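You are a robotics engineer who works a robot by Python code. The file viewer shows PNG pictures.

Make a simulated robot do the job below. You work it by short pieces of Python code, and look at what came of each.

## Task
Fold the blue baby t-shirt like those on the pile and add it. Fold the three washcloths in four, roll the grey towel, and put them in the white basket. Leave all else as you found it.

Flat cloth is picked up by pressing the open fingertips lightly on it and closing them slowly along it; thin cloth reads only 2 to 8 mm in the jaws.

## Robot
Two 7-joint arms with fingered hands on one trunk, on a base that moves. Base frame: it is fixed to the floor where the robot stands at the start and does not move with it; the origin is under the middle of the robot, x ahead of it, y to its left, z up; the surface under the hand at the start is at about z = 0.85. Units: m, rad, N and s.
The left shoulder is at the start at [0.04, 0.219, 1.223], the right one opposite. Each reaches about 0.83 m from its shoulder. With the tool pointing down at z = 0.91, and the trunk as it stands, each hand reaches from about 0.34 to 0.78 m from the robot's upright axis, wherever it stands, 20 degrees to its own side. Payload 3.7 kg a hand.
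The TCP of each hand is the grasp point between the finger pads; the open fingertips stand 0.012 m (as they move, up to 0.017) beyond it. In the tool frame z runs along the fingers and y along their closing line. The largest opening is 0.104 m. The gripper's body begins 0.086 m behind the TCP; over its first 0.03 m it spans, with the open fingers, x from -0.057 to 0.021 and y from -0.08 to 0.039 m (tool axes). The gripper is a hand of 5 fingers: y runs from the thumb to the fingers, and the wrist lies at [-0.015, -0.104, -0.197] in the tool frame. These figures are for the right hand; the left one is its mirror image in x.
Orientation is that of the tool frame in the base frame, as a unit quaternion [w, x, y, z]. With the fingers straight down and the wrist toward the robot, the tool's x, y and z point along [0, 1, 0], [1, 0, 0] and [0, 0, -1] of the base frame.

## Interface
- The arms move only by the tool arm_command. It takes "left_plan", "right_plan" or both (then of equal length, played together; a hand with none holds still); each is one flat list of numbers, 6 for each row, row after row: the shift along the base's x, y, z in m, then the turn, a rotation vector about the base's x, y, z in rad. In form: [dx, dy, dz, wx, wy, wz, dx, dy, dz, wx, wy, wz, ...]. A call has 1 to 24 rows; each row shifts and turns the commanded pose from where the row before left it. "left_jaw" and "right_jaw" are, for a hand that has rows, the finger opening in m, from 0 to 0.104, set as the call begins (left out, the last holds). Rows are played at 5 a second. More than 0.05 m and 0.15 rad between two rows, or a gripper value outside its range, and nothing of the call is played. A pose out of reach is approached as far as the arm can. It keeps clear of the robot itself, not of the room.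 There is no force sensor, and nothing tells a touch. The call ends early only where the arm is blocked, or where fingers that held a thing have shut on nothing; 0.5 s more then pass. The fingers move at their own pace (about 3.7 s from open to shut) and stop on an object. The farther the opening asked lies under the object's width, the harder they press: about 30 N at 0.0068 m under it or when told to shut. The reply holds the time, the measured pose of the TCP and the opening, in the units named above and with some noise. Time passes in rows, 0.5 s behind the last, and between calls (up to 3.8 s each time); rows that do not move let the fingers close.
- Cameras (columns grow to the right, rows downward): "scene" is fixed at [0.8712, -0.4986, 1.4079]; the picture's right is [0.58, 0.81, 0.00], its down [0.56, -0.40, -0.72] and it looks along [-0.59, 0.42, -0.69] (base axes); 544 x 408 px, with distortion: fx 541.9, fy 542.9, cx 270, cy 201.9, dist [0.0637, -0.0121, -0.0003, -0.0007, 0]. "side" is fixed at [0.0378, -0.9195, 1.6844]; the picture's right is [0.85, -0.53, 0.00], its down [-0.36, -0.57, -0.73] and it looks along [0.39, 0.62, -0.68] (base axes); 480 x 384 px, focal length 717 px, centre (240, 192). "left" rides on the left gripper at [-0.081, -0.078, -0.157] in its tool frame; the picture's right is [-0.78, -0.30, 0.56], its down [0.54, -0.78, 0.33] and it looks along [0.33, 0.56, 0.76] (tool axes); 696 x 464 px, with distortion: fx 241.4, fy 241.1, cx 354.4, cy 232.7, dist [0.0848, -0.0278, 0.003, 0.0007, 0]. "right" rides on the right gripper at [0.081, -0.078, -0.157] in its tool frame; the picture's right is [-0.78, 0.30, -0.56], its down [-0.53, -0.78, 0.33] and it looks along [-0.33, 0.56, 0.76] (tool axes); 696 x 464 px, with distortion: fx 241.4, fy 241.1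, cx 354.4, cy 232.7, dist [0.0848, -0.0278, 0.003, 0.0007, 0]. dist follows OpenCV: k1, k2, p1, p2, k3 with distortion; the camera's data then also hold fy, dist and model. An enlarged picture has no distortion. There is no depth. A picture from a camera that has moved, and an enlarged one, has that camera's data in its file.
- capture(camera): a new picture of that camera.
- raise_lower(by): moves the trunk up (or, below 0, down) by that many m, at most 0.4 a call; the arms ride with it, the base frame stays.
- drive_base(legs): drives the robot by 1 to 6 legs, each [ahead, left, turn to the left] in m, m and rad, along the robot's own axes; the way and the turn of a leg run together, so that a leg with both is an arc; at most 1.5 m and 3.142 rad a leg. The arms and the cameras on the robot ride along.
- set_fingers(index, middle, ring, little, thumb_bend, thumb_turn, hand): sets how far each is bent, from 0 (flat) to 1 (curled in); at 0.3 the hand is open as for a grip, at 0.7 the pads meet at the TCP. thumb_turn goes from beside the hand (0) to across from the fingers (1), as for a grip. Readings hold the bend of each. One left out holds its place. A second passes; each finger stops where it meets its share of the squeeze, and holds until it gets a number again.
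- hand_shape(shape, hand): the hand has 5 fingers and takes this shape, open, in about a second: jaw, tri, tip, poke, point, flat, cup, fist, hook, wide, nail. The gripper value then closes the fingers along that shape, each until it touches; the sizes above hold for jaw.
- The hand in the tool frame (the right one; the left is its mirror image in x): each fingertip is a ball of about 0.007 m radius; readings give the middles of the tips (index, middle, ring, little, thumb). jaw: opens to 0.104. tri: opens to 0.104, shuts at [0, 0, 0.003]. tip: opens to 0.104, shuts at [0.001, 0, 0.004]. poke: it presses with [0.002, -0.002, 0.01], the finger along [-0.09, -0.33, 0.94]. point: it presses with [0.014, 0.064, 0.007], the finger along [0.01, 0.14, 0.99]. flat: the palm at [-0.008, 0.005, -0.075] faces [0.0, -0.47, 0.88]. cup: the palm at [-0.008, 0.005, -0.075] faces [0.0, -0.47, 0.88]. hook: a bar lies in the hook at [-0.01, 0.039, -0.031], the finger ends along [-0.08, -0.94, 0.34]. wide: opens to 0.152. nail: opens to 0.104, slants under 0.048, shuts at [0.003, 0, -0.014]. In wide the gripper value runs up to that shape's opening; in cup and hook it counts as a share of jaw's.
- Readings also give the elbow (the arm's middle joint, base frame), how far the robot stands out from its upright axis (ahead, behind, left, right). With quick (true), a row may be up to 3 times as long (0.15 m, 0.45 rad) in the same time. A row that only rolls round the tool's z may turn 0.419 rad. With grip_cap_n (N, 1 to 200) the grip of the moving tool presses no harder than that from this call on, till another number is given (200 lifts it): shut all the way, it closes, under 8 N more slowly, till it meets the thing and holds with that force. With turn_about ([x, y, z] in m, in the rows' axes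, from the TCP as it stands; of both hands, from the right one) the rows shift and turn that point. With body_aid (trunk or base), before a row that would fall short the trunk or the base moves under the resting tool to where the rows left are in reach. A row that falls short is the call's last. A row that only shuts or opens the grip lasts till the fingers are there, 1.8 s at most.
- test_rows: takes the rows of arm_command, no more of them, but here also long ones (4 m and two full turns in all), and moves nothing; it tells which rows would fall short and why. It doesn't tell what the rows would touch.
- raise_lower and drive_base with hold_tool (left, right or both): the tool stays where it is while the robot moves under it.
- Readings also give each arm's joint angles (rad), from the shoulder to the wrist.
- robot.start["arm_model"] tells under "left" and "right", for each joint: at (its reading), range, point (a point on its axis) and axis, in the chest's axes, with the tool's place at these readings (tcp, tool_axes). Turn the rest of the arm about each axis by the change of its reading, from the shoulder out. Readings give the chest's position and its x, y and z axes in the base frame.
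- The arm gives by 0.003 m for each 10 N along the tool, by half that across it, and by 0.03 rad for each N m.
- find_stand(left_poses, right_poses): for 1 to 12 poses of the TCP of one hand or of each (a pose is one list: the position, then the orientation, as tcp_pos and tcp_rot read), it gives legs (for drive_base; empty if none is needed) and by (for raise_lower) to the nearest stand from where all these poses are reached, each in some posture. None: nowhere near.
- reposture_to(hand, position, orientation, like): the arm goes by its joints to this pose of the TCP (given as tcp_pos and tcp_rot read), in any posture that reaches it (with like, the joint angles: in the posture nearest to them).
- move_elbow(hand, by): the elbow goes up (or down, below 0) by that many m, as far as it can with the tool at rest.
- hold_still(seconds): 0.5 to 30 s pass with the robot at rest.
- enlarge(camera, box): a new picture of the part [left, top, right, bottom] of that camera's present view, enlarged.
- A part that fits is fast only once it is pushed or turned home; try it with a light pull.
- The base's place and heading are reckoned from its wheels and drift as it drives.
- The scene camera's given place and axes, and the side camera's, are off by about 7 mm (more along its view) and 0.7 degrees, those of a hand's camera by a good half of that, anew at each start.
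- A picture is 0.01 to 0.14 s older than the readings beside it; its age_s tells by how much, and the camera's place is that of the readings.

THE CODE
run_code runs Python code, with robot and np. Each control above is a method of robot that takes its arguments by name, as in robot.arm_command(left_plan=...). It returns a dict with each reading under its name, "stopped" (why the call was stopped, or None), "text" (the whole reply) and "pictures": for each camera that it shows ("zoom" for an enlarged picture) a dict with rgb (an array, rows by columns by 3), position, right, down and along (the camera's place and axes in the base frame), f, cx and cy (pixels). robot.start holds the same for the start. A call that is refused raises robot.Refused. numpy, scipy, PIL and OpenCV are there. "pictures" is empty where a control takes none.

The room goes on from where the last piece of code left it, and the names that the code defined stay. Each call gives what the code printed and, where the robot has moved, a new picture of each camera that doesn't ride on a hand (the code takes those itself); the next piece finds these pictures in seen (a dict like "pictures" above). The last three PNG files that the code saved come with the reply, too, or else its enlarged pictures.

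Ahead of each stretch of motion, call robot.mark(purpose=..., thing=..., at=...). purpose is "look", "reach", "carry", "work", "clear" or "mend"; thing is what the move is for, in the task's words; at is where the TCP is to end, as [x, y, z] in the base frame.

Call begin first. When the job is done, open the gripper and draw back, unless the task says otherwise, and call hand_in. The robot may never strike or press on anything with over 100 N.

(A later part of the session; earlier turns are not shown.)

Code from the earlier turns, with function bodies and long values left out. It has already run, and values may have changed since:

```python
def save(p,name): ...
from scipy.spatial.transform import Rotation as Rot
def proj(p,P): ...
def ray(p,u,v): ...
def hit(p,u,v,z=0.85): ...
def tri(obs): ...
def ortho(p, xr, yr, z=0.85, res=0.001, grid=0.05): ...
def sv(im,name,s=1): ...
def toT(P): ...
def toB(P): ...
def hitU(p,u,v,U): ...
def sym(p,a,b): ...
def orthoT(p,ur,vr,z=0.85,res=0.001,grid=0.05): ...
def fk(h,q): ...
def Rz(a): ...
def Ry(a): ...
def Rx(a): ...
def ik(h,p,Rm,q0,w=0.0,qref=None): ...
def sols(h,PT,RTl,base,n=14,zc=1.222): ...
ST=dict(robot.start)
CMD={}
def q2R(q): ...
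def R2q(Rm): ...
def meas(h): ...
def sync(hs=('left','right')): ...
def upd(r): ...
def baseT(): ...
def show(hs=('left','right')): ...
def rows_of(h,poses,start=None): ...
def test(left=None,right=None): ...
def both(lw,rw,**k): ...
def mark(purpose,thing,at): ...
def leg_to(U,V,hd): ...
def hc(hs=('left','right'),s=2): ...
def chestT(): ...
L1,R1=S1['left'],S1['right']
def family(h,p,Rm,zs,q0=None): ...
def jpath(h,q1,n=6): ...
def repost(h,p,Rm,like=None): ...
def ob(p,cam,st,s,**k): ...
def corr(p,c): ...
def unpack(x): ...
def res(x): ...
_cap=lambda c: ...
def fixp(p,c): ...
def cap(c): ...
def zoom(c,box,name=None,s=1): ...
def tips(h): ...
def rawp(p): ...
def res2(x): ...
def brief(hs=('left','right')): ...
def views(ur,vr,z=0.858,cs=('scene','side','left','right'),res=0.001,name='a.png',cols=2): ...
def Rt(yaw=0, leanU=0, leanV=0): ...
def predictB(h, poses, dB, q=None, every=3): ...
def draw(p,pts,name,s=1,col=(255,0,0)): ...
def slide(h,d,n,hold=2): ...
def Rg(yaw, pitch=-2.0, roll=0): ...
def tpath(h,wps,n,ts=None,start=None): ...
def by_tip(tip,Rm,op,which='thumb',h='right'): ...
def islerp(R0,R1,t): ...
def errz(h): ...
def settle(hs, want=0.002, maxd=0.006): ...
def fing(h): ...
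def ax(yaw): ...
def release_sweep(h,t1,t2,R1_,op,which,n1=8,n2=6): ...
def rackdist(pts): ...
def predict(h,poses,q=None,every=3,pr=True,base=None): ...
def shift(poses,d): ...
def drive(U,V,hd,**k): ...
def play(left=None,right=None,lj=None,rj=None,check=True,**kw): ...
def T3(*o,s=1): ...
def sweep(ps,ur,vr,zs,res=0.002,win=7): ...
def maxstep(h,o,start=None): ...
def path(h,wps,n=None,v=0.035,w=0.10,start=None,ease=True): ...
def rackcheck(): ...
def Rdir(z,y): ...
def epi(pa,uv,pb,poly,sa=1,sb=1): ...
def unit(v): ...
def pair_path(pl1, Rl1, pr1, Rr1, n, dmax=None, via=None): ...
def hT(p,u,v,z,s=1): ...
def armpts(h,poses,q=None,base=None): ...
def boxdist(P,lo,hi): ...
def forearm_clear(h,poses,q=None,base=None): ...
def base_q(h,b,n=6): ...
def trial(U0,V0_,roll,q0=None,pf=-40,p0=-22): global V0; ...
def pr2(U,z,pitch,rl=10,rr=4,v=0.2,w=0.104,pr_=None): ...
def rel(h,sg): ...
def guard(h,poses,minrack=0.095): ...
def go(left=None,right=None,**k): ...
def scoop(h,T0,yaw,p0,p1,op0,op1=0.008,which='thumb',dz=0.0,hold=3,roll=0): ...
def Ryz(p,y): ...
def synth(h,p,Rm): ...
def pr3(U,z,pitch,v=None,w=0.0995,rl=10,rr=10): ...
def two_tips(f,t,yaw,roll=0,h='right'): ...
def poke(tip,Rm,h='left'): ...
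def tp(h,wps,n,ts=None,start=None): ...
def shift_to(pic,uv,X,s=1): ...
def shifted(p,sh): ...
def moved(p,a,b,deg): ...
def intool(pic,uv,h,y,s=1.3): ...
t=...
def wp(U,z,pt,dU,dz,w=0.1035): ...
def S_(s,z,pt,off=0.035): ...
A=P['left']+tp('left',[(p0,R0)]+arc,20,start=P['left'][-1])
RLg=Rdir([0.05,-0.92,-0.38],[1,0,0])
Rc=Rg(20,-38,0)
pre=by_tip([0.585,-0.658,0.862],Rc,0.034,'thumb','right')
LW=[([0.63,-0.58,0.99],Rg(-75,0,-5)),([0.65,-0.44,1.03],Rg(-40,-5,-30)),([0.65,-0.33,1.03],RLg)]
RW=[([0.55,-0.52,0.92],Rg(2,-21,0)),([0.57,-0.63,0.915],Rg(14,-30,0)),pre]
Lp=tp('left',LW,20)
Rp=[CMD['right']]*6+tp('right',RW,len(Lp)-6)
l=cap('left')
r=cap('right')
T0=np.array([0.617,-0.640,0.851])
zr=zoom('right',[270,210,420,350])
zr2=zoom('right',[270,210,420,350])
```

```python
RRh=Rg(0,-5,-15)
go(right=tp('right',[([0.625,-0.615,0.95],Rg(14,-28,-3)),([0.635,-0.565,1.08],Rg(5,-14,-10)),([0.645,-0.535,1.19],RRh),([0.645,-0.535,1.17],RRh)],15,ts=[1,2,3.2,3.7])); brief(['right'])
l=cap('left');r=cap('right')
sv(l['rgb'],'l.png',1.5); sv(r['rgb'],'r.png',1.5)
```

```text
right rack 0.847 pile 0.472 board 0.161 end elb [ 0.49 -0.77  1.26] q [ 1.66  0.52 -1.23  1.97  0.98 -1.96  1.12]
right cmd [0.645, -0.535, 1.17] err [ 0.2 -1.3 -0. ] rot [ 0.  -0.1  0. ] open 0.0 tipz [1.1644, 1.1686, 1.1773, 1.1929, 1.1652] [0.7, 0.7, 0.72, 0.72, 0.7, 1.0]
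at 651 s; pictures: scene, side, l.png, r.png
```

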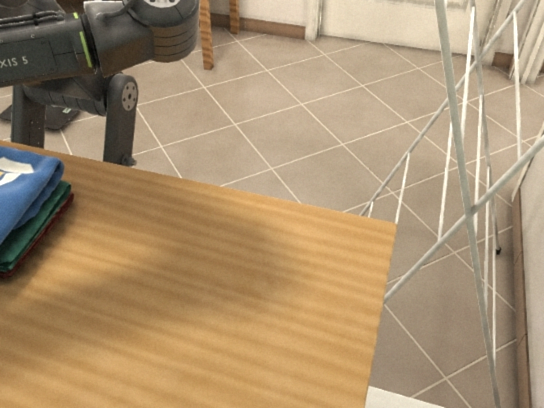

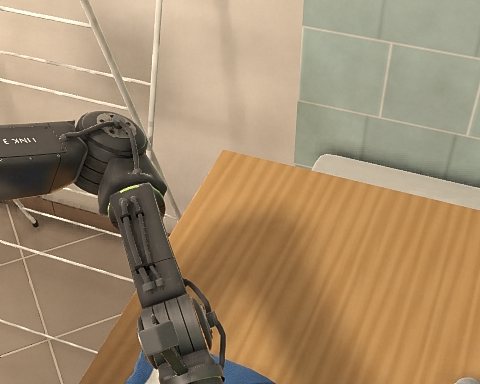

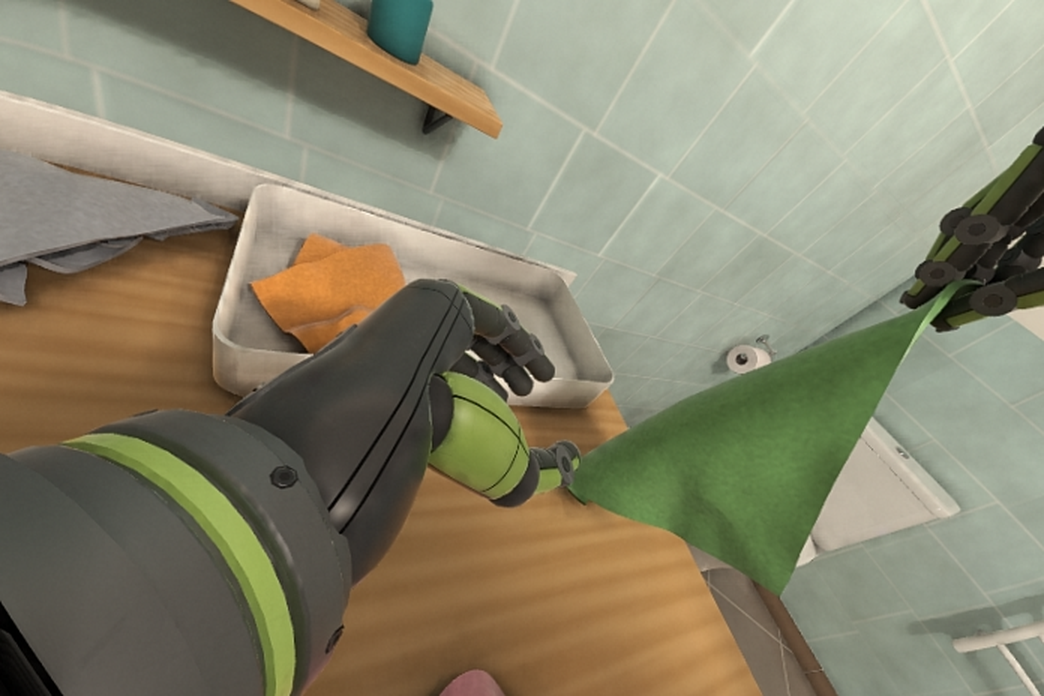

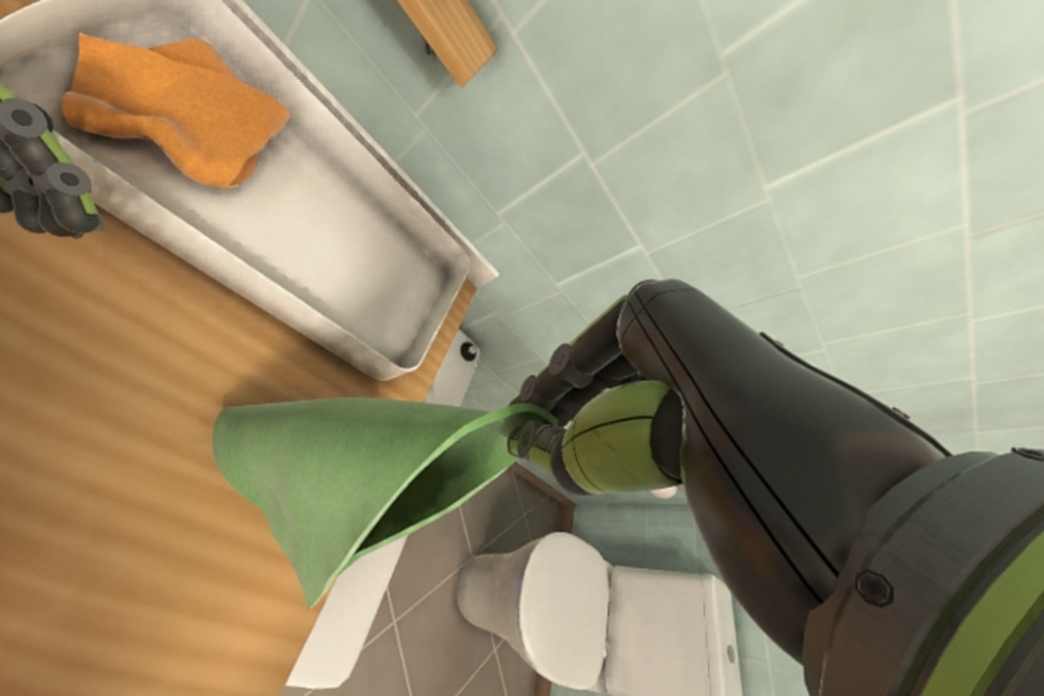

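```python
zl=zoom('left',[370,170,670,430],'zl.png',1.3); zr=zoom('right',[130,250,370,420],'zr.png',1.3)
print([(proj(zl,toB(x))*1.3).round() for x in tips('right')])
```

```text
[array([672.,  88.]), array([693.,  88.]), array([733.,  86.]), array([779.,  64.]), array([710., 113.])]
at 655 s; pictures: zl.png, zr.png
```

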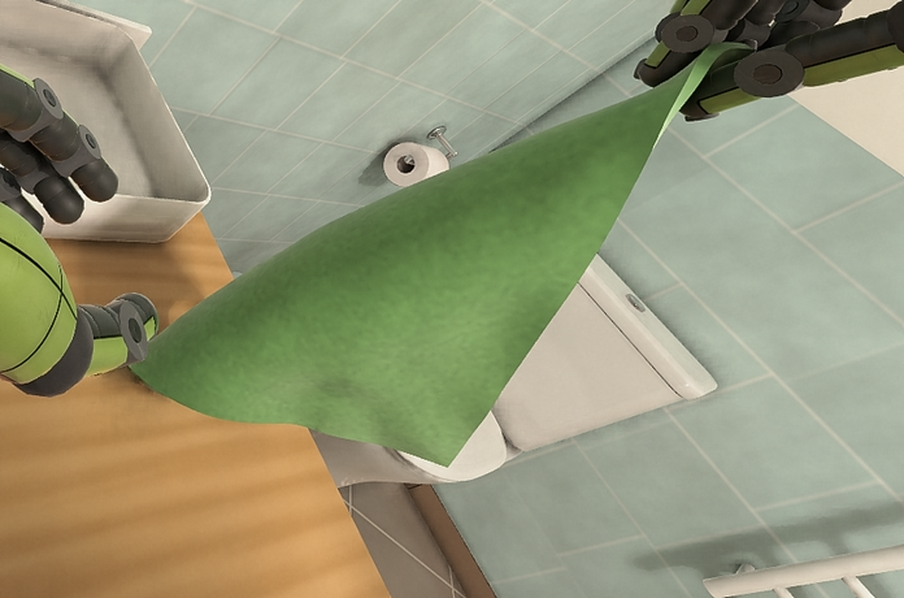

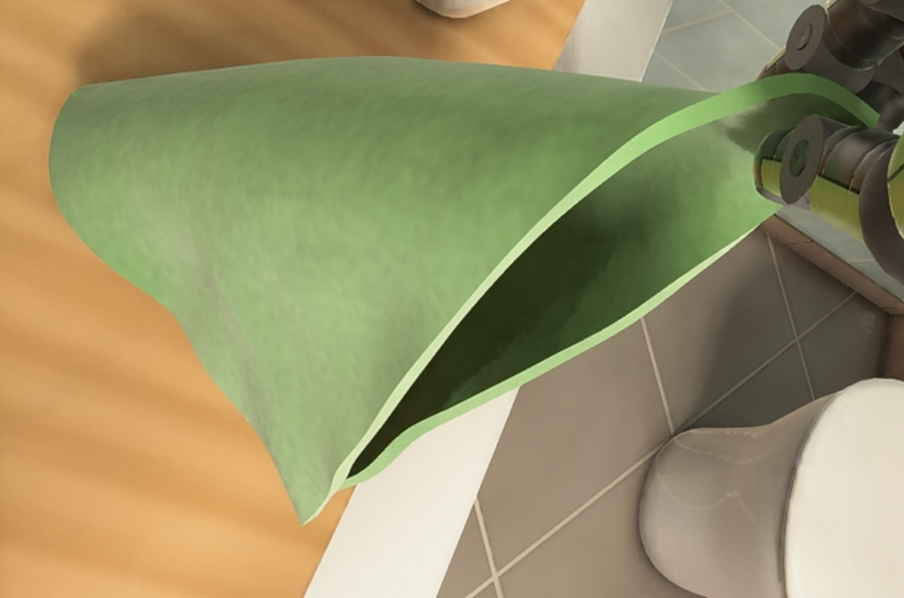

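```python
sh=shift_to(zl,(697,104),tips('right')[4],1.3)*0.5+shift_to(zl,(652,73),tips('right')[0],1.3)*0.5;print(toT(sh))
zls=shifted(zl,sh)
B=T3((zls,448,466),(zr,305,524),s=1.3)
eB=[(305,524),(345,470),(400,390),(470,295),(540,220),(620,155),(680,115)]
E=[epi(zls,uv,zr,eB,1.3,1.3) for uv in [(492,410),(535,345),(597,255),(655,148)]]
eS=[(305,524),(280,470),(245,410),(180,320),(150,295),(80,235),(50,170)]
S=[epi(zls,uv,zr,eS,1.3,1.3) for uv in [(390,448),(310,427),(220,420),(135,372)]]
for uv,z in [((345,487),0.96),((345,487),0.98),((410,432),1.0),((520,382),1.04)]: print(hT(zr,*uv,z,1.3))
```

```text
[-0.007 -0.002  0.   ]
[ 0.55  -0.562  0.975] [0.0016, 0.0016]
[ 0.566 -0.545  1.02 ] 0.0001
[ 0.581 -0.529  1.06 ] 0.0
[ 0.598 -0.512  1.107] 0.0
[ 0.619 -0.505  1.147] 0.0001
[ 0.568 -0.537  0.965] 0.0001
[ 0.588 -0.503  0.949] 0.0
[ 0.606 -0.467  0.923] 0.0
[ 0.635 -0.454  0.885] 0.0147
[ 0.56  -0.576  0.96 ]
[ 0.56  -0.566  0.98 ]
[ 0.578 -0.568  1.   ]
[ 0.595 -0.573  1.04 ]
at 655 s; pictures: none, as the robot has not moved
```

```python
pR0=CMD['right'][0].copy();relB=B-pR0
for psi,pos in [(-50,(0.68,-0.50)),(-65,(0.68,-0.55)),(-65,(0.68,-0.60)),(-80,(0.68,-0.56)),(-80,(0.68,-0.62)),(-95,(0.66,-0.60))]:
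    pR=np.array([*pos,1.18]);Rr_=Rz(psi)@RRh
    Bn=pR+Rz(psi)@relB
    a=57+psi-12;zd=unit(np.array([np.cos(np.radians(a)),np.sin(np.radians(a)),-0.38]));Rl_=Rdir(zd,ax(a+90))
    G=Bn+0.021*zd+[0,0,0.02]
    Rp=path('right',[(pR,Rr_)],n=14);Lp=path('left',[(G-0.06*zd,Rl_),(G,Rl_)],n=20)
    print(psi,pos,Bn.round(3),a)
    for h,Pp in (('right',Rp),('left',Lp)):
        try: guard(h,Pp)
        except Exception as e: print(e)
        print('    ',test(**{h:Pp})[:200])
```

```text
-50 (0.68, -0.5) [ 0.598 -0.445  0.985] -5
right rack 0.814 pile 0.474 board 0.479 end elb [ 0.48 -0.64  1.38] q [ 2.09  0.09 -1.88  1.28  1.52 -1.98  1.79]
     every row is in reach
left rack 0.379 pile 0.131 board 0.126 end elb [ 0.26 -0.32  0.94] q [ 0.16 -0.35 -0.93  1.67 -1.37 -1.66  2.45]
     left hand would fall short: row 13, 14, 15, 16 (row 13: the arm would meet the robot's body; short by 0.004 m and 0.035 rad; the last pose is in reach with the trunk moved by -0.15 m; with body_aid th
-65 (0.68, -0.55) [ 0.615 -0.476  0.985] -20
right rack 0.836 pile 0.491 board 0.479 end elb [ 0.47 -0.65  1.39] q [ 2.15  0.12 -2.06  1.23  1.69 -1.98  1.9 ]
     every row is in reach
left rack 0.377 pile 0.130 board 0.117 end elb [ 0.27 -0.29  0.93] q [ 0.2  -0.27 -0.96  1.74 -1.19 -1.49  2.36]
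     every row is in reach
-65 (0.68, -0.6) [ 0.615 -0.526  0.985] -20
right rack 0.850 pile 0.510 board 0.479 end elb [ 0.47 -0.69  1.39] q [ 2.15  0.26 -2.04  1.33  1.61 -1.98  1.87]
     every row is in reach
left rack 0.380 pile 0.125 board 0.115 end elb [ 0.29 -0.32  0.95] q [ 0.28 -0.37 -1.02  1.55 -1.19 -1.55  2.46]
     left hand would fall short: row 16, 17 (row 16: the arm would meet the robot's body; short by 0.006 m and 0.0 rad; the last pose is in reach with the trunk moved by -0.2 m; with body_aid the robot loo
-80 (0.68, -0.56) [ 0.637 -0.472  0.985] -35
right rack 0.837 pile 0.492 board 0.479 end elb [ 0.47 -0.62  1.4 ] q [ 2.19  0.01 -2.28  1.05  1.94 -1.98  1.98]
     every row is in reach
left rack 0.374 pile 0.125 board 0.100 end elb [ 0.29 -0.24  0.92] q [ 0.24 -0.11 -0.91  1.87 -0.9  -1.3   2.23]
     every row is in reach
-80 (0.68, -0.62) [ 0.637 -0.532  0.985] -35
right rack 0.850 pile 0.510 board 0.479 end elb [ 0.47 -0.67  1.4 ] q [ 2.2   0.19 -2.23  1.18  1.81 -1.98  1.96]
     every row is in reach
left rack 0.378 pile 0.118 board 0.103 end elb [ 0.3  -0.29  0.94] q [ 0.29 -0.25 -0.98  1.68 -0.97 -1.32  2.31]
     every row is in reach
-95 (0.66, -0.6) [ 0.641 -0.503  0.985] -50
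right rack 0.841 pile 0.501 board 0.479 end elb [ 0.46 -0.63  1.41] q [ 2.26  0.04 -2.47  1.09  2.15 -1.98  2.11]
     every row is in reach
left rack 0.375 pile 0.114 board 0.089 end elb [ 0.31 -0.22  0.93] q [ 0.3  -0.03 -0.91  1.89 -0.64 -1.13  2.12]
     every row is in reach
at 655 s; pictures: scene, side
```

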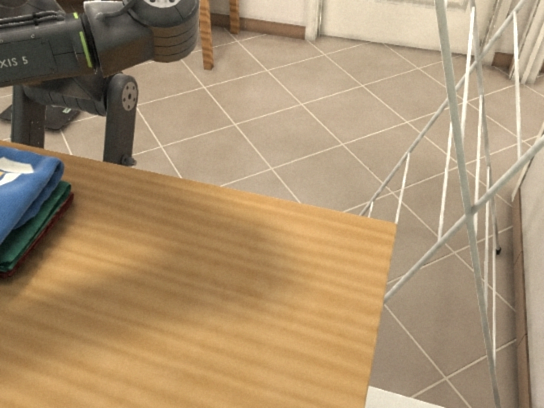

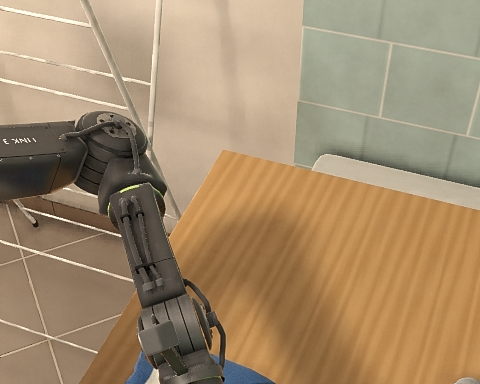

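```python
psi=-112;pR=np.array([0.655,-0.585,1.172]);Rr_=Rz(psi)@RRh
Rp=tp('right',[([0.655,-0.55,1.195],Rz(-35)@RRh),([0.658,-0.58,1.195],Rz(-85)@RRh),(pR,Rr_)],16,ts=[35,85,112])
print(len(Rp),test(right=Rp));guard('right',Rp)
Bn=pR+Rz(psi)@relB;print(Bn)
a=57+psi-6;zd=unit(np.array([np.cos(np.radians(a)),np.sin(np.radians(a)),-0.38]));Rl_=Rdir(zd,ax(a+90))
G=Bn+0.021*zd+[0,0,0.02]
Lp=path('left',[(G-0.10*zd+[0,0,0.01],Rl_)],n=len(Rp));guard('left',Lp);print(Lp[-1][0])
go(left=Lp,right=Rp); brief()
l=cap('left');r=cap('right')
sv(l['rgb'],'l.png',1.5); sv(r['rgb'],'r.png',1.5);print(ST['left_elbow'],toT(ST['left_elbow']))
```

```text
17 every row is in reach
right rack 0.832 pile 0.513 board 0.482 end elb [ 0.46 -0.63  1.41] q [ 2.25  0.03 -2.54  1.08  2.36 -1.98  2.37]
[ 0.665 -0.487  0.977]
left rack 0.372 pile 0.105 board 0.102 end elb [ 0.31 -0.09  0.94] q [ 0.33  0.37 -0.77  2.25 -0.15 -1.08  1.97]
[ 0.629 -0.422  1.035]
left rack 0.372 pile 0.105 board 0.102 end elb [ 0.31 -0.09  0.94] q [ 0.33  0.37 -0.77  2.25 -0.15 -1.08  1.97]
right rack 0.832 pile 0.513 board 0.482 end elb [ 0.46 -0.63  1.41] q [ 2.25  0.03 -2.54  1.08  2.36 -1.98  2.37]
t: 659.2
left_tcp_pos: [0.0475, -0.756, 1.0361]
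left_tcp_rot: [0.311, 0.689, 0.451, -0.474]
left_opening: 0.0369
left_shape: jaw
left_bend: [0.56, 0.56, 0.57, 0.56, 0.55, 1.0]
left_fingertips: [[-0.0066, 0.0249, 0.0038], [0.0112, 0.0245, 0.0046], [0.0274, 0.0243, 0.0004], [0.0427, 0.0279, -0.0117], [0.0007, -0.0258, 0.003]]
left_joint angles: [0.34, 0.382, -0.771, 2.26, -0.141, -1.096, 1.986]
left_elbow: [0.1191, -0.303, 0.946]
right_tcp_pos: [-0.0673, -0.8754, 1.1762]
right_tcp_rot: [-0.037, 0.823, -0.553, -0.123]
right_opening: 0.0
right_shape: jaw
right_bend: [0.7, 0.7, 0.72, 0.72, 0.7, 1.0]
right_fingertips: [[0.007, 0.0024, 0.0042], [-0.012, 0.0035, 0.0057], [-0.0276, 0.0001, -0.0002], 
Traceback (most recent call last):
  File "code263", line 8, in <module>
    go(left=Lp,right=Rp); brief()
    ~~^^^^^^^^^^^^^^^^^^
  File "code123", line 10, in go
    return play(left=left,right=right,**k)
  File "code63", line 25, in play
    print(r['text'][:700]);sync(P.keys());raise RuntimeError('call ended short')
                                          ^^^^^^^^^^^^^^^^^^^^^^^^^^^^^^^^^^^^^^
RuntimeError: call ended short
at 659 s; pictures: scene, side
```

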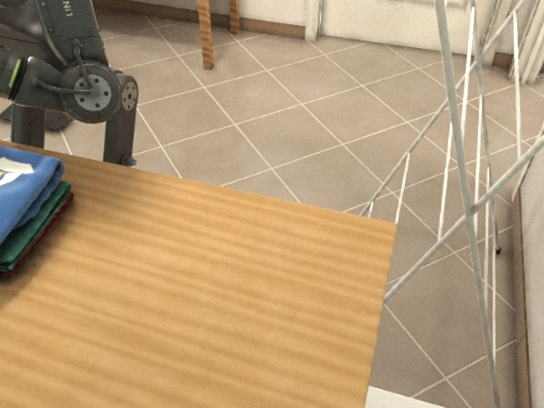

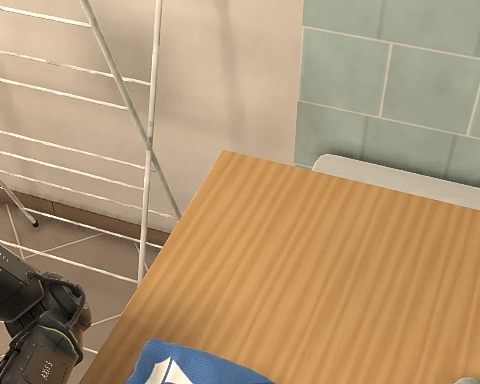

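```python
print(ST['stopped'],ST['text'][700:1800]); brief();print(toT(ST['left_elbow']),toT(ST['right_elbow']))
print(np.degrees(Rot.from_matrix(CMD['right'][1]@Rr_.T).as_rotvec()))
l=cap('left');r=cap('right')
sv(l['rgb'],'l.png',1.5); sv(r['rgb'],'r.png',1.5)
```

```text
None [-0.0428, 0.0023, -0.0121], [-0.0009, -0.0107, 0.0042]]
right_joint angles: [2.26, -0.019, -2.56, 1.019, 2.325, -2.007, 2.227]
right_elbow: [-0.2101, -0.7381, 1.412]
left joints allow a turn about the tool's z of: [5.76, -1.571]
right joints allow a turn about the tool's z of: [0.0, -4.014]
trunk travel left (down, up): [-0.461, 0.011]
robot x, y, heading: [-0.2321, -0.3789, -0.918]
stands out: [0.62, 0.3, 0.4, 0.28]
chest position: [-0.2292, -0.3827, 1.2227]
chest axes: [[0.612, -0.7909, -0.0025], [0.7909, 0.612, -0.0003], [0.0017, -0.0018, 1.0]]
left cmd [0.6287, -0.4225, 1.0361] err [0. 0. 0.] rot [0. 0. 0.] open 0.0369 tipz [1.0409, 1.024, 1.0104, 1.0004, 1.0343] [0.56, 0.56, 0.57, 0.56, 0.55, 1.0]
right cmd [0.6535, -0.5863, 1.1762] err [0. 0. 0.] rot [0. 0. 0.] open 0.0 tipz [1.1706, 1.1739, 1.1831, 1.1985, 1.1716] [0.7, 0.7, 0.72, 0.72, 0.7, 1.0]
[ 0.313 -0.09   0.946] [ 0.458 -0.616  1.412]
[ 0.382 -1.039  7.308]
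at 660 s; pictures: l.png, r.png
```

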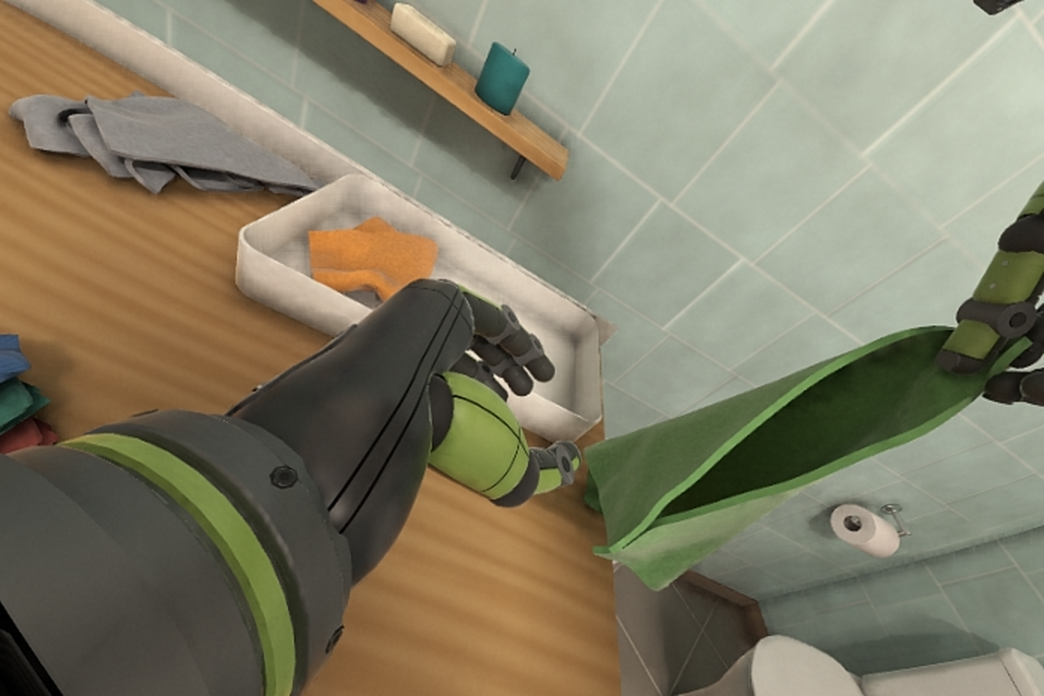

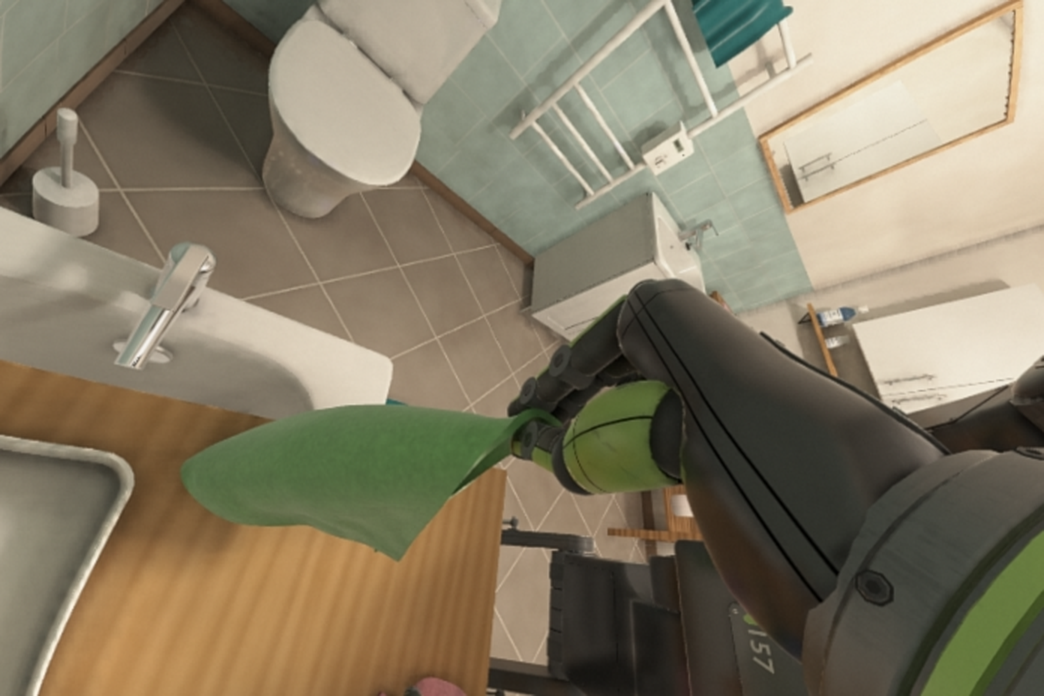

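```python
zl=zoom('left',[370,250,570,410],'zl.png',1.3); zr=zoom('right',[170,270,350,390],'zr.png',1.3)
print([(proj(l,toB(x))*1.5).round() for x in tips('right')])
```

```text
[array([991., 372.]), array([1029.,  392.]), array([1072.,  391.]), array([1142.,  387.]), array([983., 362.])]
at 660 s; pictures: zl.png, zr.png
```

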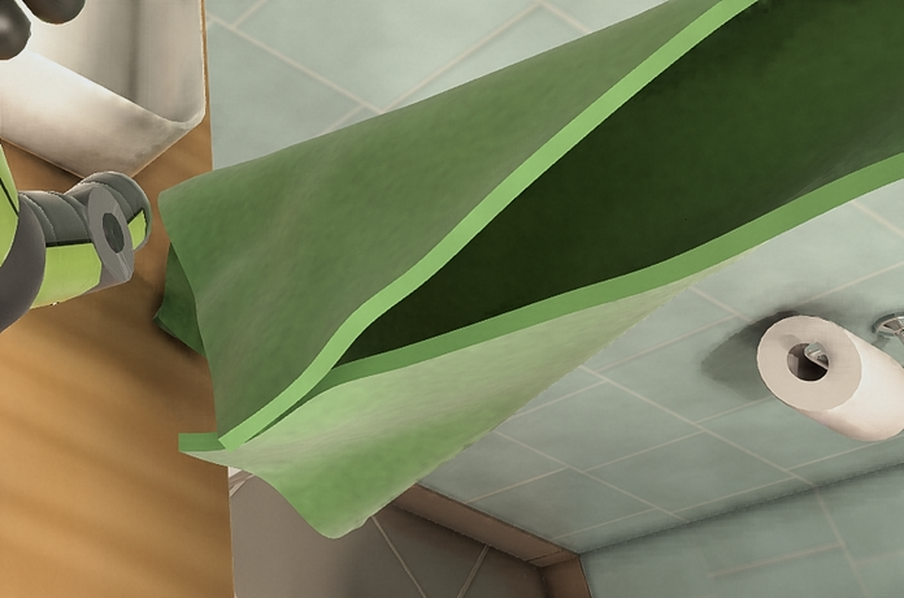

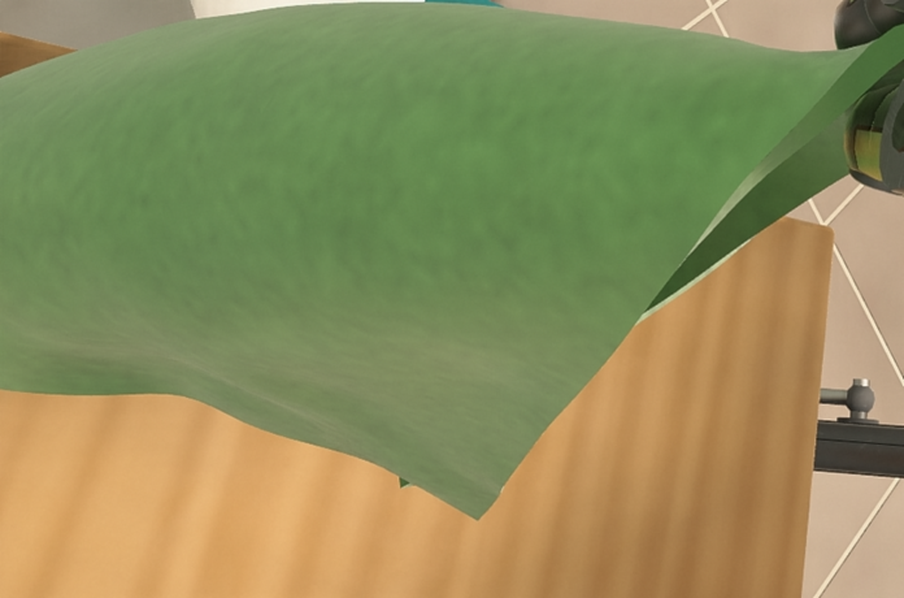

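```python
zls=shifted(zl,sh);ls=shifted(l,sh)
B=T3((zls,222,443),(zr,479,520),s=1.3);C=T3((zls,180,442),(zr,402,487),s=1.3)
eB=[(479,520),(503,486),(540,438),(600,370),(640,320),(700,240),(750,175),(800,115),(850,60)]
E=[epi(zls,uv,zr,eB,1.3,1.3) for uv in [(300,385),(360,315),(440,255),(520,180),(620,95),(730,10)]]
eS=[(479,520),(405,480),(370,460),(280,435),(185,395),(80,393),(0,390)]
S=[epi(zls,uv,zr,eS,1.3,1.3) for uv in [(212,380),(200,320),(180,255)]]
# second flap's edge: same heights, along the left camera's rays
for uv,z in [((260,435),0.99),((340,372),1.01),((450,340),1.035),((560,305),1.055),((680,265),1.075),((800,205),1.10)]:
    d=toT(ray(zls,uv[0]/1.3,uv[1]/1.3));o=toT(zls['position'])
    for Vv in(-0.50,-0.52,-0.54):
        X=o+d*(Vv-o[1])/d[1];print(uv,X.round(3),(proj(zr,toB(X))*1.3).round(),end=' | ')
    print()
print(toT(zls['position']))
```

```text
[ 0.596 -0.509  0.981] [0.0023, 0.0023]
[ 0.606 -0.514  0.957] [0.0027, 0.0027]
[ 0.605 -0.519  1.003] 0.0001
[ 0.616 -0.522  1.023] 0.0001
[ 0.625 -0.528  1.044] 0.0
[ 0.636 -0.533  1.067] 0.0001
[ 0.648 -0.54   1.093] 0.0001
[ 0.66  -0.548  1.12 ] 0.0001
[ 0.614 -0.514  0.975] 0.0
[ 0.641 -0.522  0.961] 0.0
[ 0.675 -0.529  0.943] 0.0001
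(260, 435) [ 0.585 -0.5    1.008] [575. 567.] | (260, 435) [ 0.598 -0.52   0.986] [498. 465.] | (260, 435) [ 0.612 -0.54   0.964] [427. 372.] | 
(340, 372) [ 0.59  -0.5    1.034] [621. 582.] | (340, 372) [ 0.604 -0.52   1.015] [543. 474.] | (340, 372) [ 0.618 -0.54   0.997] [470. 374.] | 
(450, 340) [ 0.585 -0.5    1.062] [714. 599.] | (450, 340) [ 0.599 -0.52   1.047] [640. 487.] | (450, 340) [ 0.613 -0.54   1.032] [570. 381.] | 
(560, 305) [ 0.583 -0.5    1.085] [797. 615.] | (560, 305) [ 0.596 -0.52   1.073] [727. 498.] | (560, 305) [ 0.609 -0.54   1.062] [661. 388.] | 
(680, 265) [ 0.58  -0.5    1.106] [879. 632.] | (680, 265) [ 0.593 -0.52   1.097] [814. 510.] | (680, 265) [ 0.606 -0.54   1.089] [753. 395.] | 
(800, 205) [ 0.581 -0.5    1.125] [950. 648.] | (800, 205) [ 0.594 -0.52   1.119] [890. 522.] | (800, 205) [ 0.607 -0.54   1.113] [832. 400.] | 
[ 0.485 -0.353  1.169]
at 660 s; pictures: none, as the robot has not moved
```

```python
pR=np.array([0.662,-0.575,1.203]);Rr_=Rz(-103)@RRh
Rp=path('right',[(pR,Rr_)],n=5)
a=-48;zd=unit(np.array([np.cos(np.radians(a)),np.sin(np.radians(a)),-0.40]));Rl_=Rdir(zd,ax(a+90))
Lp=path('left',[([0.612,-0.45,1.095],Rl_)],n=5)
print(test(left=Lp,right=Rp))
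go(left=Lp,right=Rp,lj=0.026); upd(robot.hold_still(seconds=0.5)); brief()
l=cap('left');r=cap('right')
zl=zoom('left',[330,230,570,430],'zl.png',1.3); zr=zoom('right',[150,260,360,420],'zr.png',1.3);print(toT(ST['left_elbow']))
```

```text
right hand would fall short: row 2, 4 (row 2: joint 3, 6 at its end (1 is at the shoulder); short by 0.008 m and 0.017 rad; no clear posture reaches the last pose from here; it does with the base 0.1 m ahead and 0.0 to the left; it does with the tool turned by [0.105, -0.227, -0.07] rad about the base axes; with body_aid the robot looks for a place from which the rows are in reach)
left rack 0.515 pile 0.095 board 0.086 end elb [ 0.35 -0.19  0.94] q [ 0.43  0.06 -0.89  2.3  -0.47 -1.55  1.95]
right rack 0.898 pile 0.526 board 0.512 end elb [ 0.45 -0.61  1.42] q [ 2.31 -0.01 -2.54  1.06  2.31 -1.98  2.2 ]
Traceback (most recent call last):
  File "code267", line 6, in <module>
    go(left=Lp,right=Rp,lj=0.026); upd(robot.hold_still(seconds=0.5)); brief()
    ~~^^^^^^^^^^^^^^^^^^^^^^^^^^^
  File "code123", line 10, in go
    return play(left=left,right=right,**k)
  File "code63", line 11, in play
    if not t.startswith('every row'): raise RuntimeError(t)
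                                      ^^^^^^^^^^^^^^^^^^^^^
RuntimeError: right hand would fall short: row 2, 4 (row 2: joint 3, 6 at its end (1 is at the shoulder); short by 0.008 m and 0.017 rad; no clear posture reaches the last pose from here; it does with the base 0.1 m ahead and 0.0 to the left; it does with the tool turned by [0.105, -0.227, -0.07] rad about the base axes; with body_aid the robot looks for a place from which the rows are in reach)
at 660 s; pictures: scene, side
```

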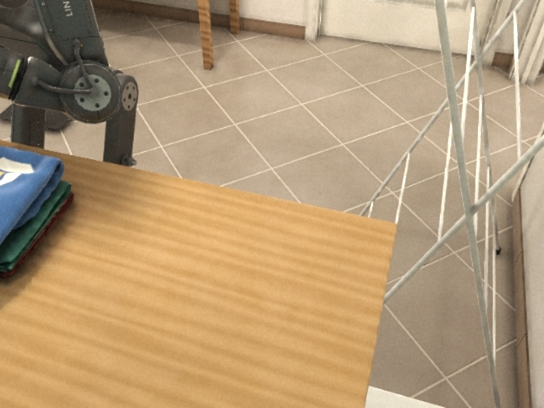

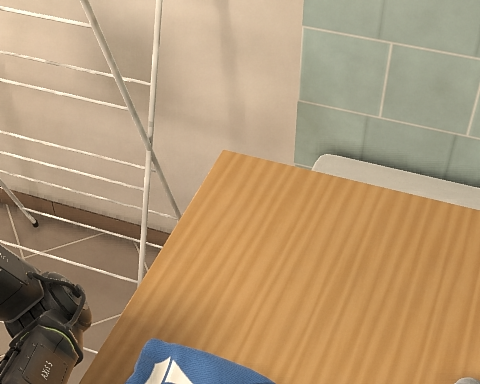

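```python
Rr_=Ry(-9)@Rz(-103)@RRh
Rp=path('right',[(pR,Rr_)],n=5)
a=-52;zd=unit(np.array([np.cos(np.radians(a)),np.sin(np.radians(a)),-0.48]));Rl_=Rdir(zd,ax(a+90))
Lp=path('left',[([0.618,-0.45,1.10],Rl_)],n=5)
print(test(left=Lp,right=Rp))
A=Lp+path('left',[([0.66,-0.52,1.085],Rl_),([0.645,-0.495,1.02],Rl_)],n=10,start=Lp[-1]);guard('left',A);print(test(left=A))
```

```text
every row is in reach
left rack 0.515 pile 0.067 board 0.089 end elb [ 0.35 -0.18  0.94] q [ 0.44  0.08 -0.96  2.03 -0.44 -1.34  2.07]
Traceback (most recent call last):
  File "code268", line 6, in <module>
    A=Lp+path('left',[([0.66,-0.52,1.085],Rl_),([0.645,-0.495,1.02],Rl_)],n=10,start=Lp[-1]);guard('left',A);print(test(left=A))
                                                                                             ~~~~~^^^^^^^^^^
  File "code123", line 6, in guard
    if rd<minrack or dp<0.07 or db<0.075: raise RuntimeError('too close')
                                          ^^^^^^^^^^^^^^^^^^^^^^^^^^^^^^^
RuntimeError: too close
at 660 s; pictures: scene, side
```

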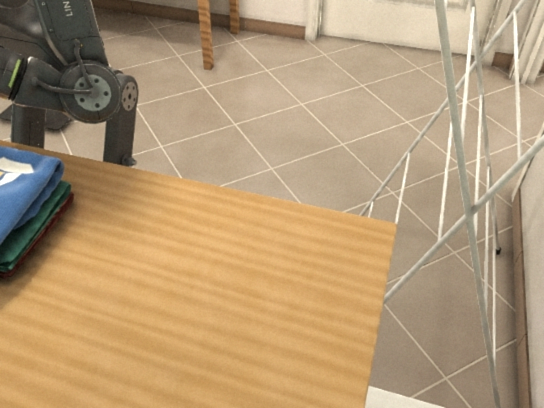

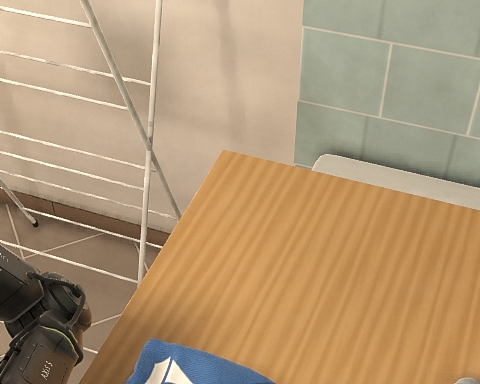

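```python
upd(robot.move_elbow(hand='left',by=0.13));print(toT(ST['left_elbow']),ST['left_joint angles'])
guard('left',A);print(test(left=A))
```

```text
[ 0.414 -0.017  1.071] [0.941, 0.654, -1.428, 2.26, -0.187, -1.206, 2.679]
left rack 0.491 pile 0.127 board 0.202 end elb [ 0.46 -0.12  1.05] q [ 0.99  0.28 -1.49  2.03 -0.17 -1.53  2.67]
every row is in reach
at 663 s; pictures: scene, side
```

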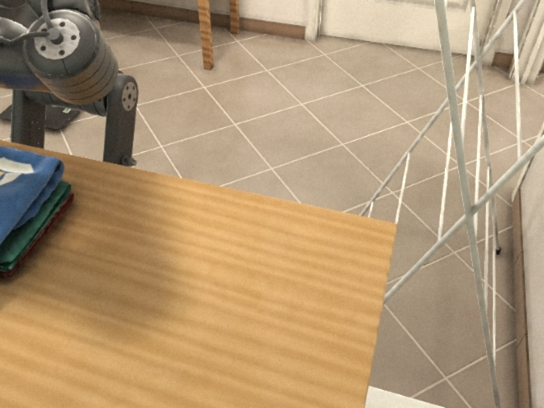

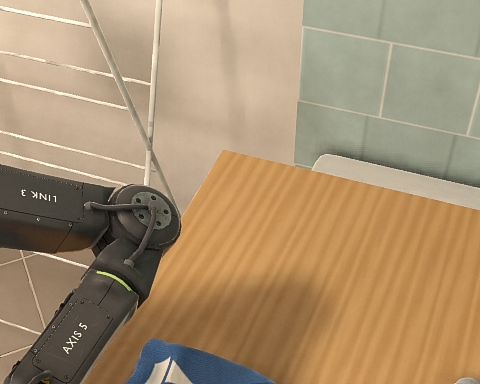

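```python
mark('reach','green washcloth',[0.645,-0.495,1.02])
go(left=Lp,right=Rp,lj=0.026); brief()
l=cap('left');r=cap('right')
zl=zoom('left',[330,230,590,440],'zl.png',1.3); zr=zoom('right',[150,260,360,420],'zr.png',1.3);print(toT(ST['left_elbow']))
draw(r,tips('left'),'r.png',1.5)
```

```text
left rack 0.491 pile 0.145 board 0.218 end elb [ 0.47 -0.09  1.09] q [ 1.09  0.38 -1.35  2.3   0.   -1.71  2.57]
right rack 0.890 pile 0.527 board 0.514 end elb [ 0.44 -0.61  1.43] q [ 2.34 -0.02 -2.52  1.07  2.29 -1.95  2.29]
left cmd [0.618, -0.45, 1.1] err [ 0.1 -0.2 -0.6] rot [0.1 0.2 0.1] open 0.0249 tipz [1.1032, 1.0882, 1.0746, 1.0657, 1.098] [0.6, 0.6, 0.6, 0.6, 0.61, 1.0]
right cmd [0.662, -0.575, 1.203] err [-0.7 -1.  -0.7] rot [-0.2  0.1 -0.3] open 0.0 tipz [1.1975, 1.1981, 1.2055, 1.2191, 1.1976] [0.7, 0.7, 0.72, 0.72, 0.7, 1.0]
[ 0.469 -0.094  1.088]
at 666 s; pictures: scene, side, zl.png, zr.png, r.png
```

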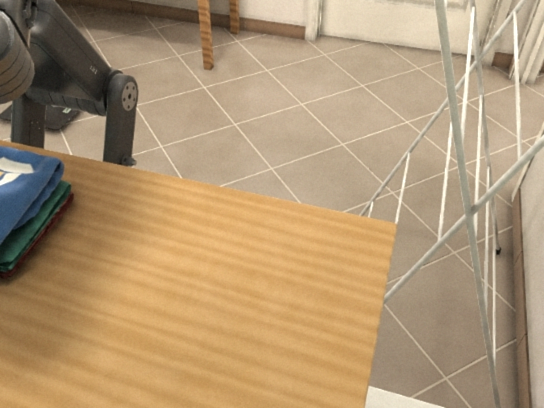

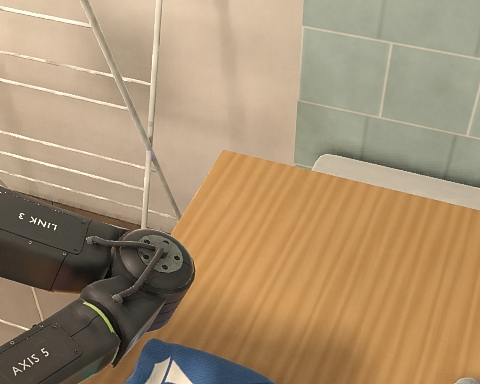

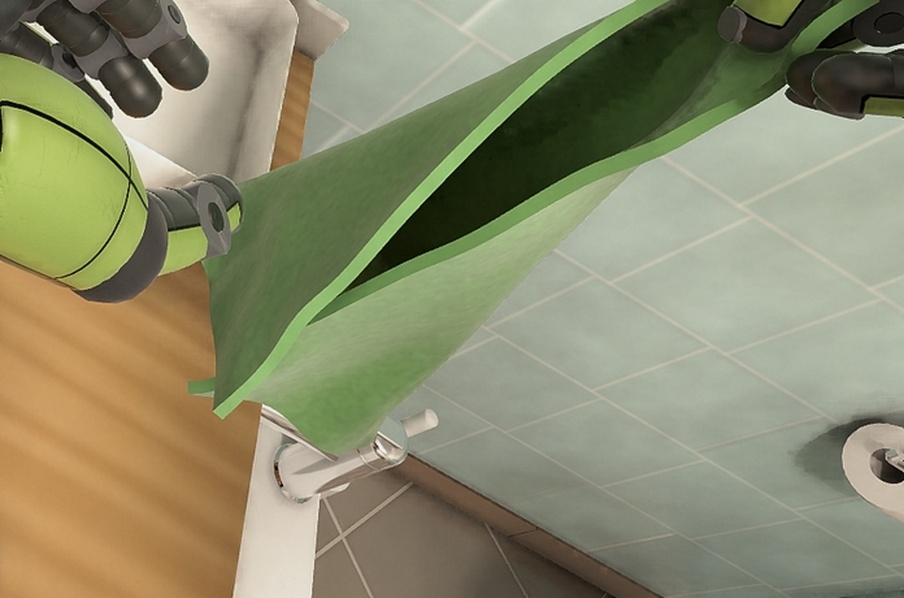

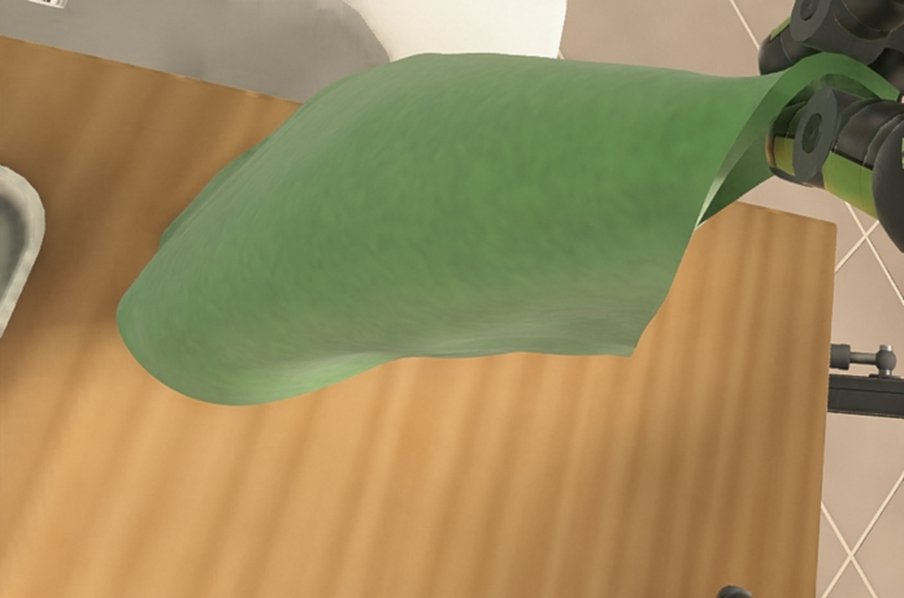

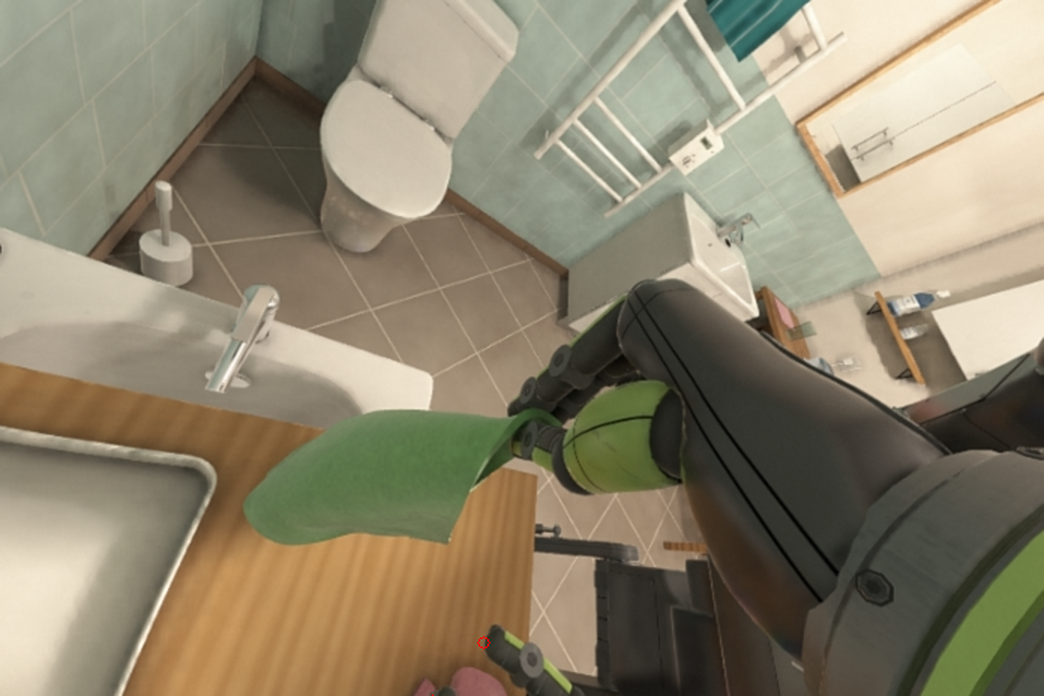

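```python
shr=shift_to(r,(500,640),tips('left')[4],1.5);print(toT(shr))
zrs=shifted(zr,shr)
B=T3((zl,219,416),(zrs,633,356),s=1.3)
eB=[(633,356),(645,325),(668,295),(685,255),(697,228),(715,175),(750,110),(790,65)]
E=[epi(zl,uv,zrs,eB,1.3,1.3) for uv in [(275,365),(310,310),(380,240),(470,145),(540,75)]]
eS=[(633,356),(520,352),(400,358),(300,392),(240,405),(160,378),(118,320)]
S=[epi(zl,uv,zrs,eS,1.3,1.3) for uv in [(215,370),(212,310),(205,265)]]
for uv in [(350,300),(450,250),(560,187),(650,150)]:
    d=toT(ray(zl,uv[0]/1.3,uv[1]/1.3));o=toT(zl['position'])
    for Vv in(-0.55,-0.565,-0.58):
        X=o+d*(Vv-o[1])/d[1];print(uv,X.round(3),(proj(zrs,toB(X))*1.3).round(),end=' | ')
    print()
```

```text
[ 0.008  0.002 -0.006]
[ 0.598 -0.525  1.008] [0.0019, 0.0019]
[ 0.611 -0.527  1.032] 0.0001
[ 0.623 -0.526  1.052] 0.0
[ 0.639 -0.53   1.082] 0.0
[ 0.657 -0.534  1.12 ] 0.0
[ 0.67  -0.538  1.146] 0.0
[ 0.622 -0.525  0.992] 0.0
[ 0.649 -0.521  0.984] 0.0001
[ 0.673 -0.516  0.975] 0.0001
(350, 300) [ 0.646 -0.55   1.04 ] [566. 263.] | (350, 300) [ 0.664 -0.565  1.018] [498. 210.] | (350, 300) [ 0.682 -0.58   0.996] [435. 162.] | 
(450, 250) [ 0.641 -0.55   1.092] [663. 258.] | (450, 250) [ 0.659 -0.565  1.076] [593. 198.] | (450, 250) [ 0.676 -0.58   1.059] [527. 142.] | 
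(560, 187) [ 0.64  -0.55   1.136] [757. 252.] | (560, 187) [ 0.658 -0.565  1.124] [685. 183.] | (560, 187) [ 0.675 -0.58   1.113] [616. 117.] | 
(650, 150) [ 0.635 -0.55   1.163] [842. 249.] | (650, 150) [ 0.652 -0.565  1.154] [772. 175.] | (650, 150) [ 0.669 -0.58   1.146] [704. 103.] |
at 666 s; pictures: none, as the robot has not moved
```

```python
a=-36;zd=unit(np.array([np.cos(np.radians(a)),np.sin(np.radians(a)),-0.48]));Rl_=Rdir(zd,ax(a+90));op=0.03
bt=lambda t,o=op:by_tip(t,Rl_,o,'thumb','left')
W1=[bt([0.605,-0.52,1.125]),bt([0.634,-0.545,1.126])]
W2=[bt([0.672,-0.546,1.112]),bt([0.655,-0.541,1.074]),bt([0.624,-0.537,1.019])]
L1=tp('left',W1,7);A=L1+tp('left',W2,12,start=L1[-1]);guard('left',A);t=test(left=A);print(t)
if t.startswith('every'):
    go(left=L1,lj=op);brief(['left'])
    r=cap('right');zl=zoom('left',[310,220,530,420],'zl.png',1.3);zr=zoom('right',[230,270,400,430],'zr.png',1.3)
```

```text
left rack 0.516 pile 0.070 board 0.118 end elb [ 0.39 -0.23  0.97] q [ 0.63 -0.05 -1.23  1.87 -0.6  -1.73  2.4 ]
Traceback (most recent call last):
  File "code272", line 5, in <module>
    L1=tp('left',W1,7);A=L1+tp('left',W2,12,start=L1[-1]);guard('left',A);t=test(left=A);print(t)
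                                                          ~~~~~^^^^^^^^^^
  File "code123", line 6, in guard
    if rd<minrack or dp<0.07 or db<0.075: raise RuntimeError('too close')
                                          ^^^^^^^^^^^^^^^^^^^^^^^^^^^^^^^
RuntimeError: too close
at 666 s; pictures: none, as the robot has not moved
```

```python
for a,el in [(-42,-0.48),(-48,-0.48),(-42,-0.3),(-42,-0.7),(-36,-0.3)]:
    zd=unit(np.array([np.cos(np.radians(a)),np.sin(np.radians(a)),el]));Rl_=Rdir(zd,ax(a+90))
    W1=[bt([0.605,-0.52,1.125]),bt([0.634,-0.545,1.126])]
    W2=[bt([0.672,-0.546,1.112]),bt([0.655,-0.541,1.074]),bt([0.624,-0.537,1.019])]
    L1=tp('left',W1,7);A=L1+tp('left',W2,12,start=L1[-1]);print(a,el,end=' ')
    try: guard('left',A)
    except: pass
    print('   ',test(left=A)[:100])
```

```text
-42 -0.48 left rack 0.516 pile 0.090 board 0.165 end elb [ 0.45 -0.19  1.02] q [ 0.86  0.07 -1.41  1.92 -0.34 -1.74  2.6 ]
    every row is in reach
-48 -0.48 left rack 0.516 pile 0.124 board 0.199 end elb [ 0.47 -0.16  1.05] q [ 1.    0.15 -1.51  1.96 -0.2  -1.65  2.7 ]
    every row is in reach
-42 -0.3 left rack 0.516 pile 0.109 board 0.184 end elb [ 0.46 -0.18  1.04] q [ 0.95  0.11 -1.58  1.91 -0.4  -1.71  2.86]
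    every row is in reach
-42 -0.7 left rack 0.516 pile 0.166 board 0.241 end elb [ 0.51 -0.2   1.15] q [ 1.34  0.04 -1.72  1.9   0.24 -1.82  2.96]
    every row is in reach
-36 -0.3 left rack 0.516 pile 0.074 board 0.149 end elb [ 0.43 -0.2   1.  ] q [ 0.79  0.04 -1.46  1.85 -0.55 -1.76  2.74]
    every row is in reach
at 666 s; pictures: scene, side
```

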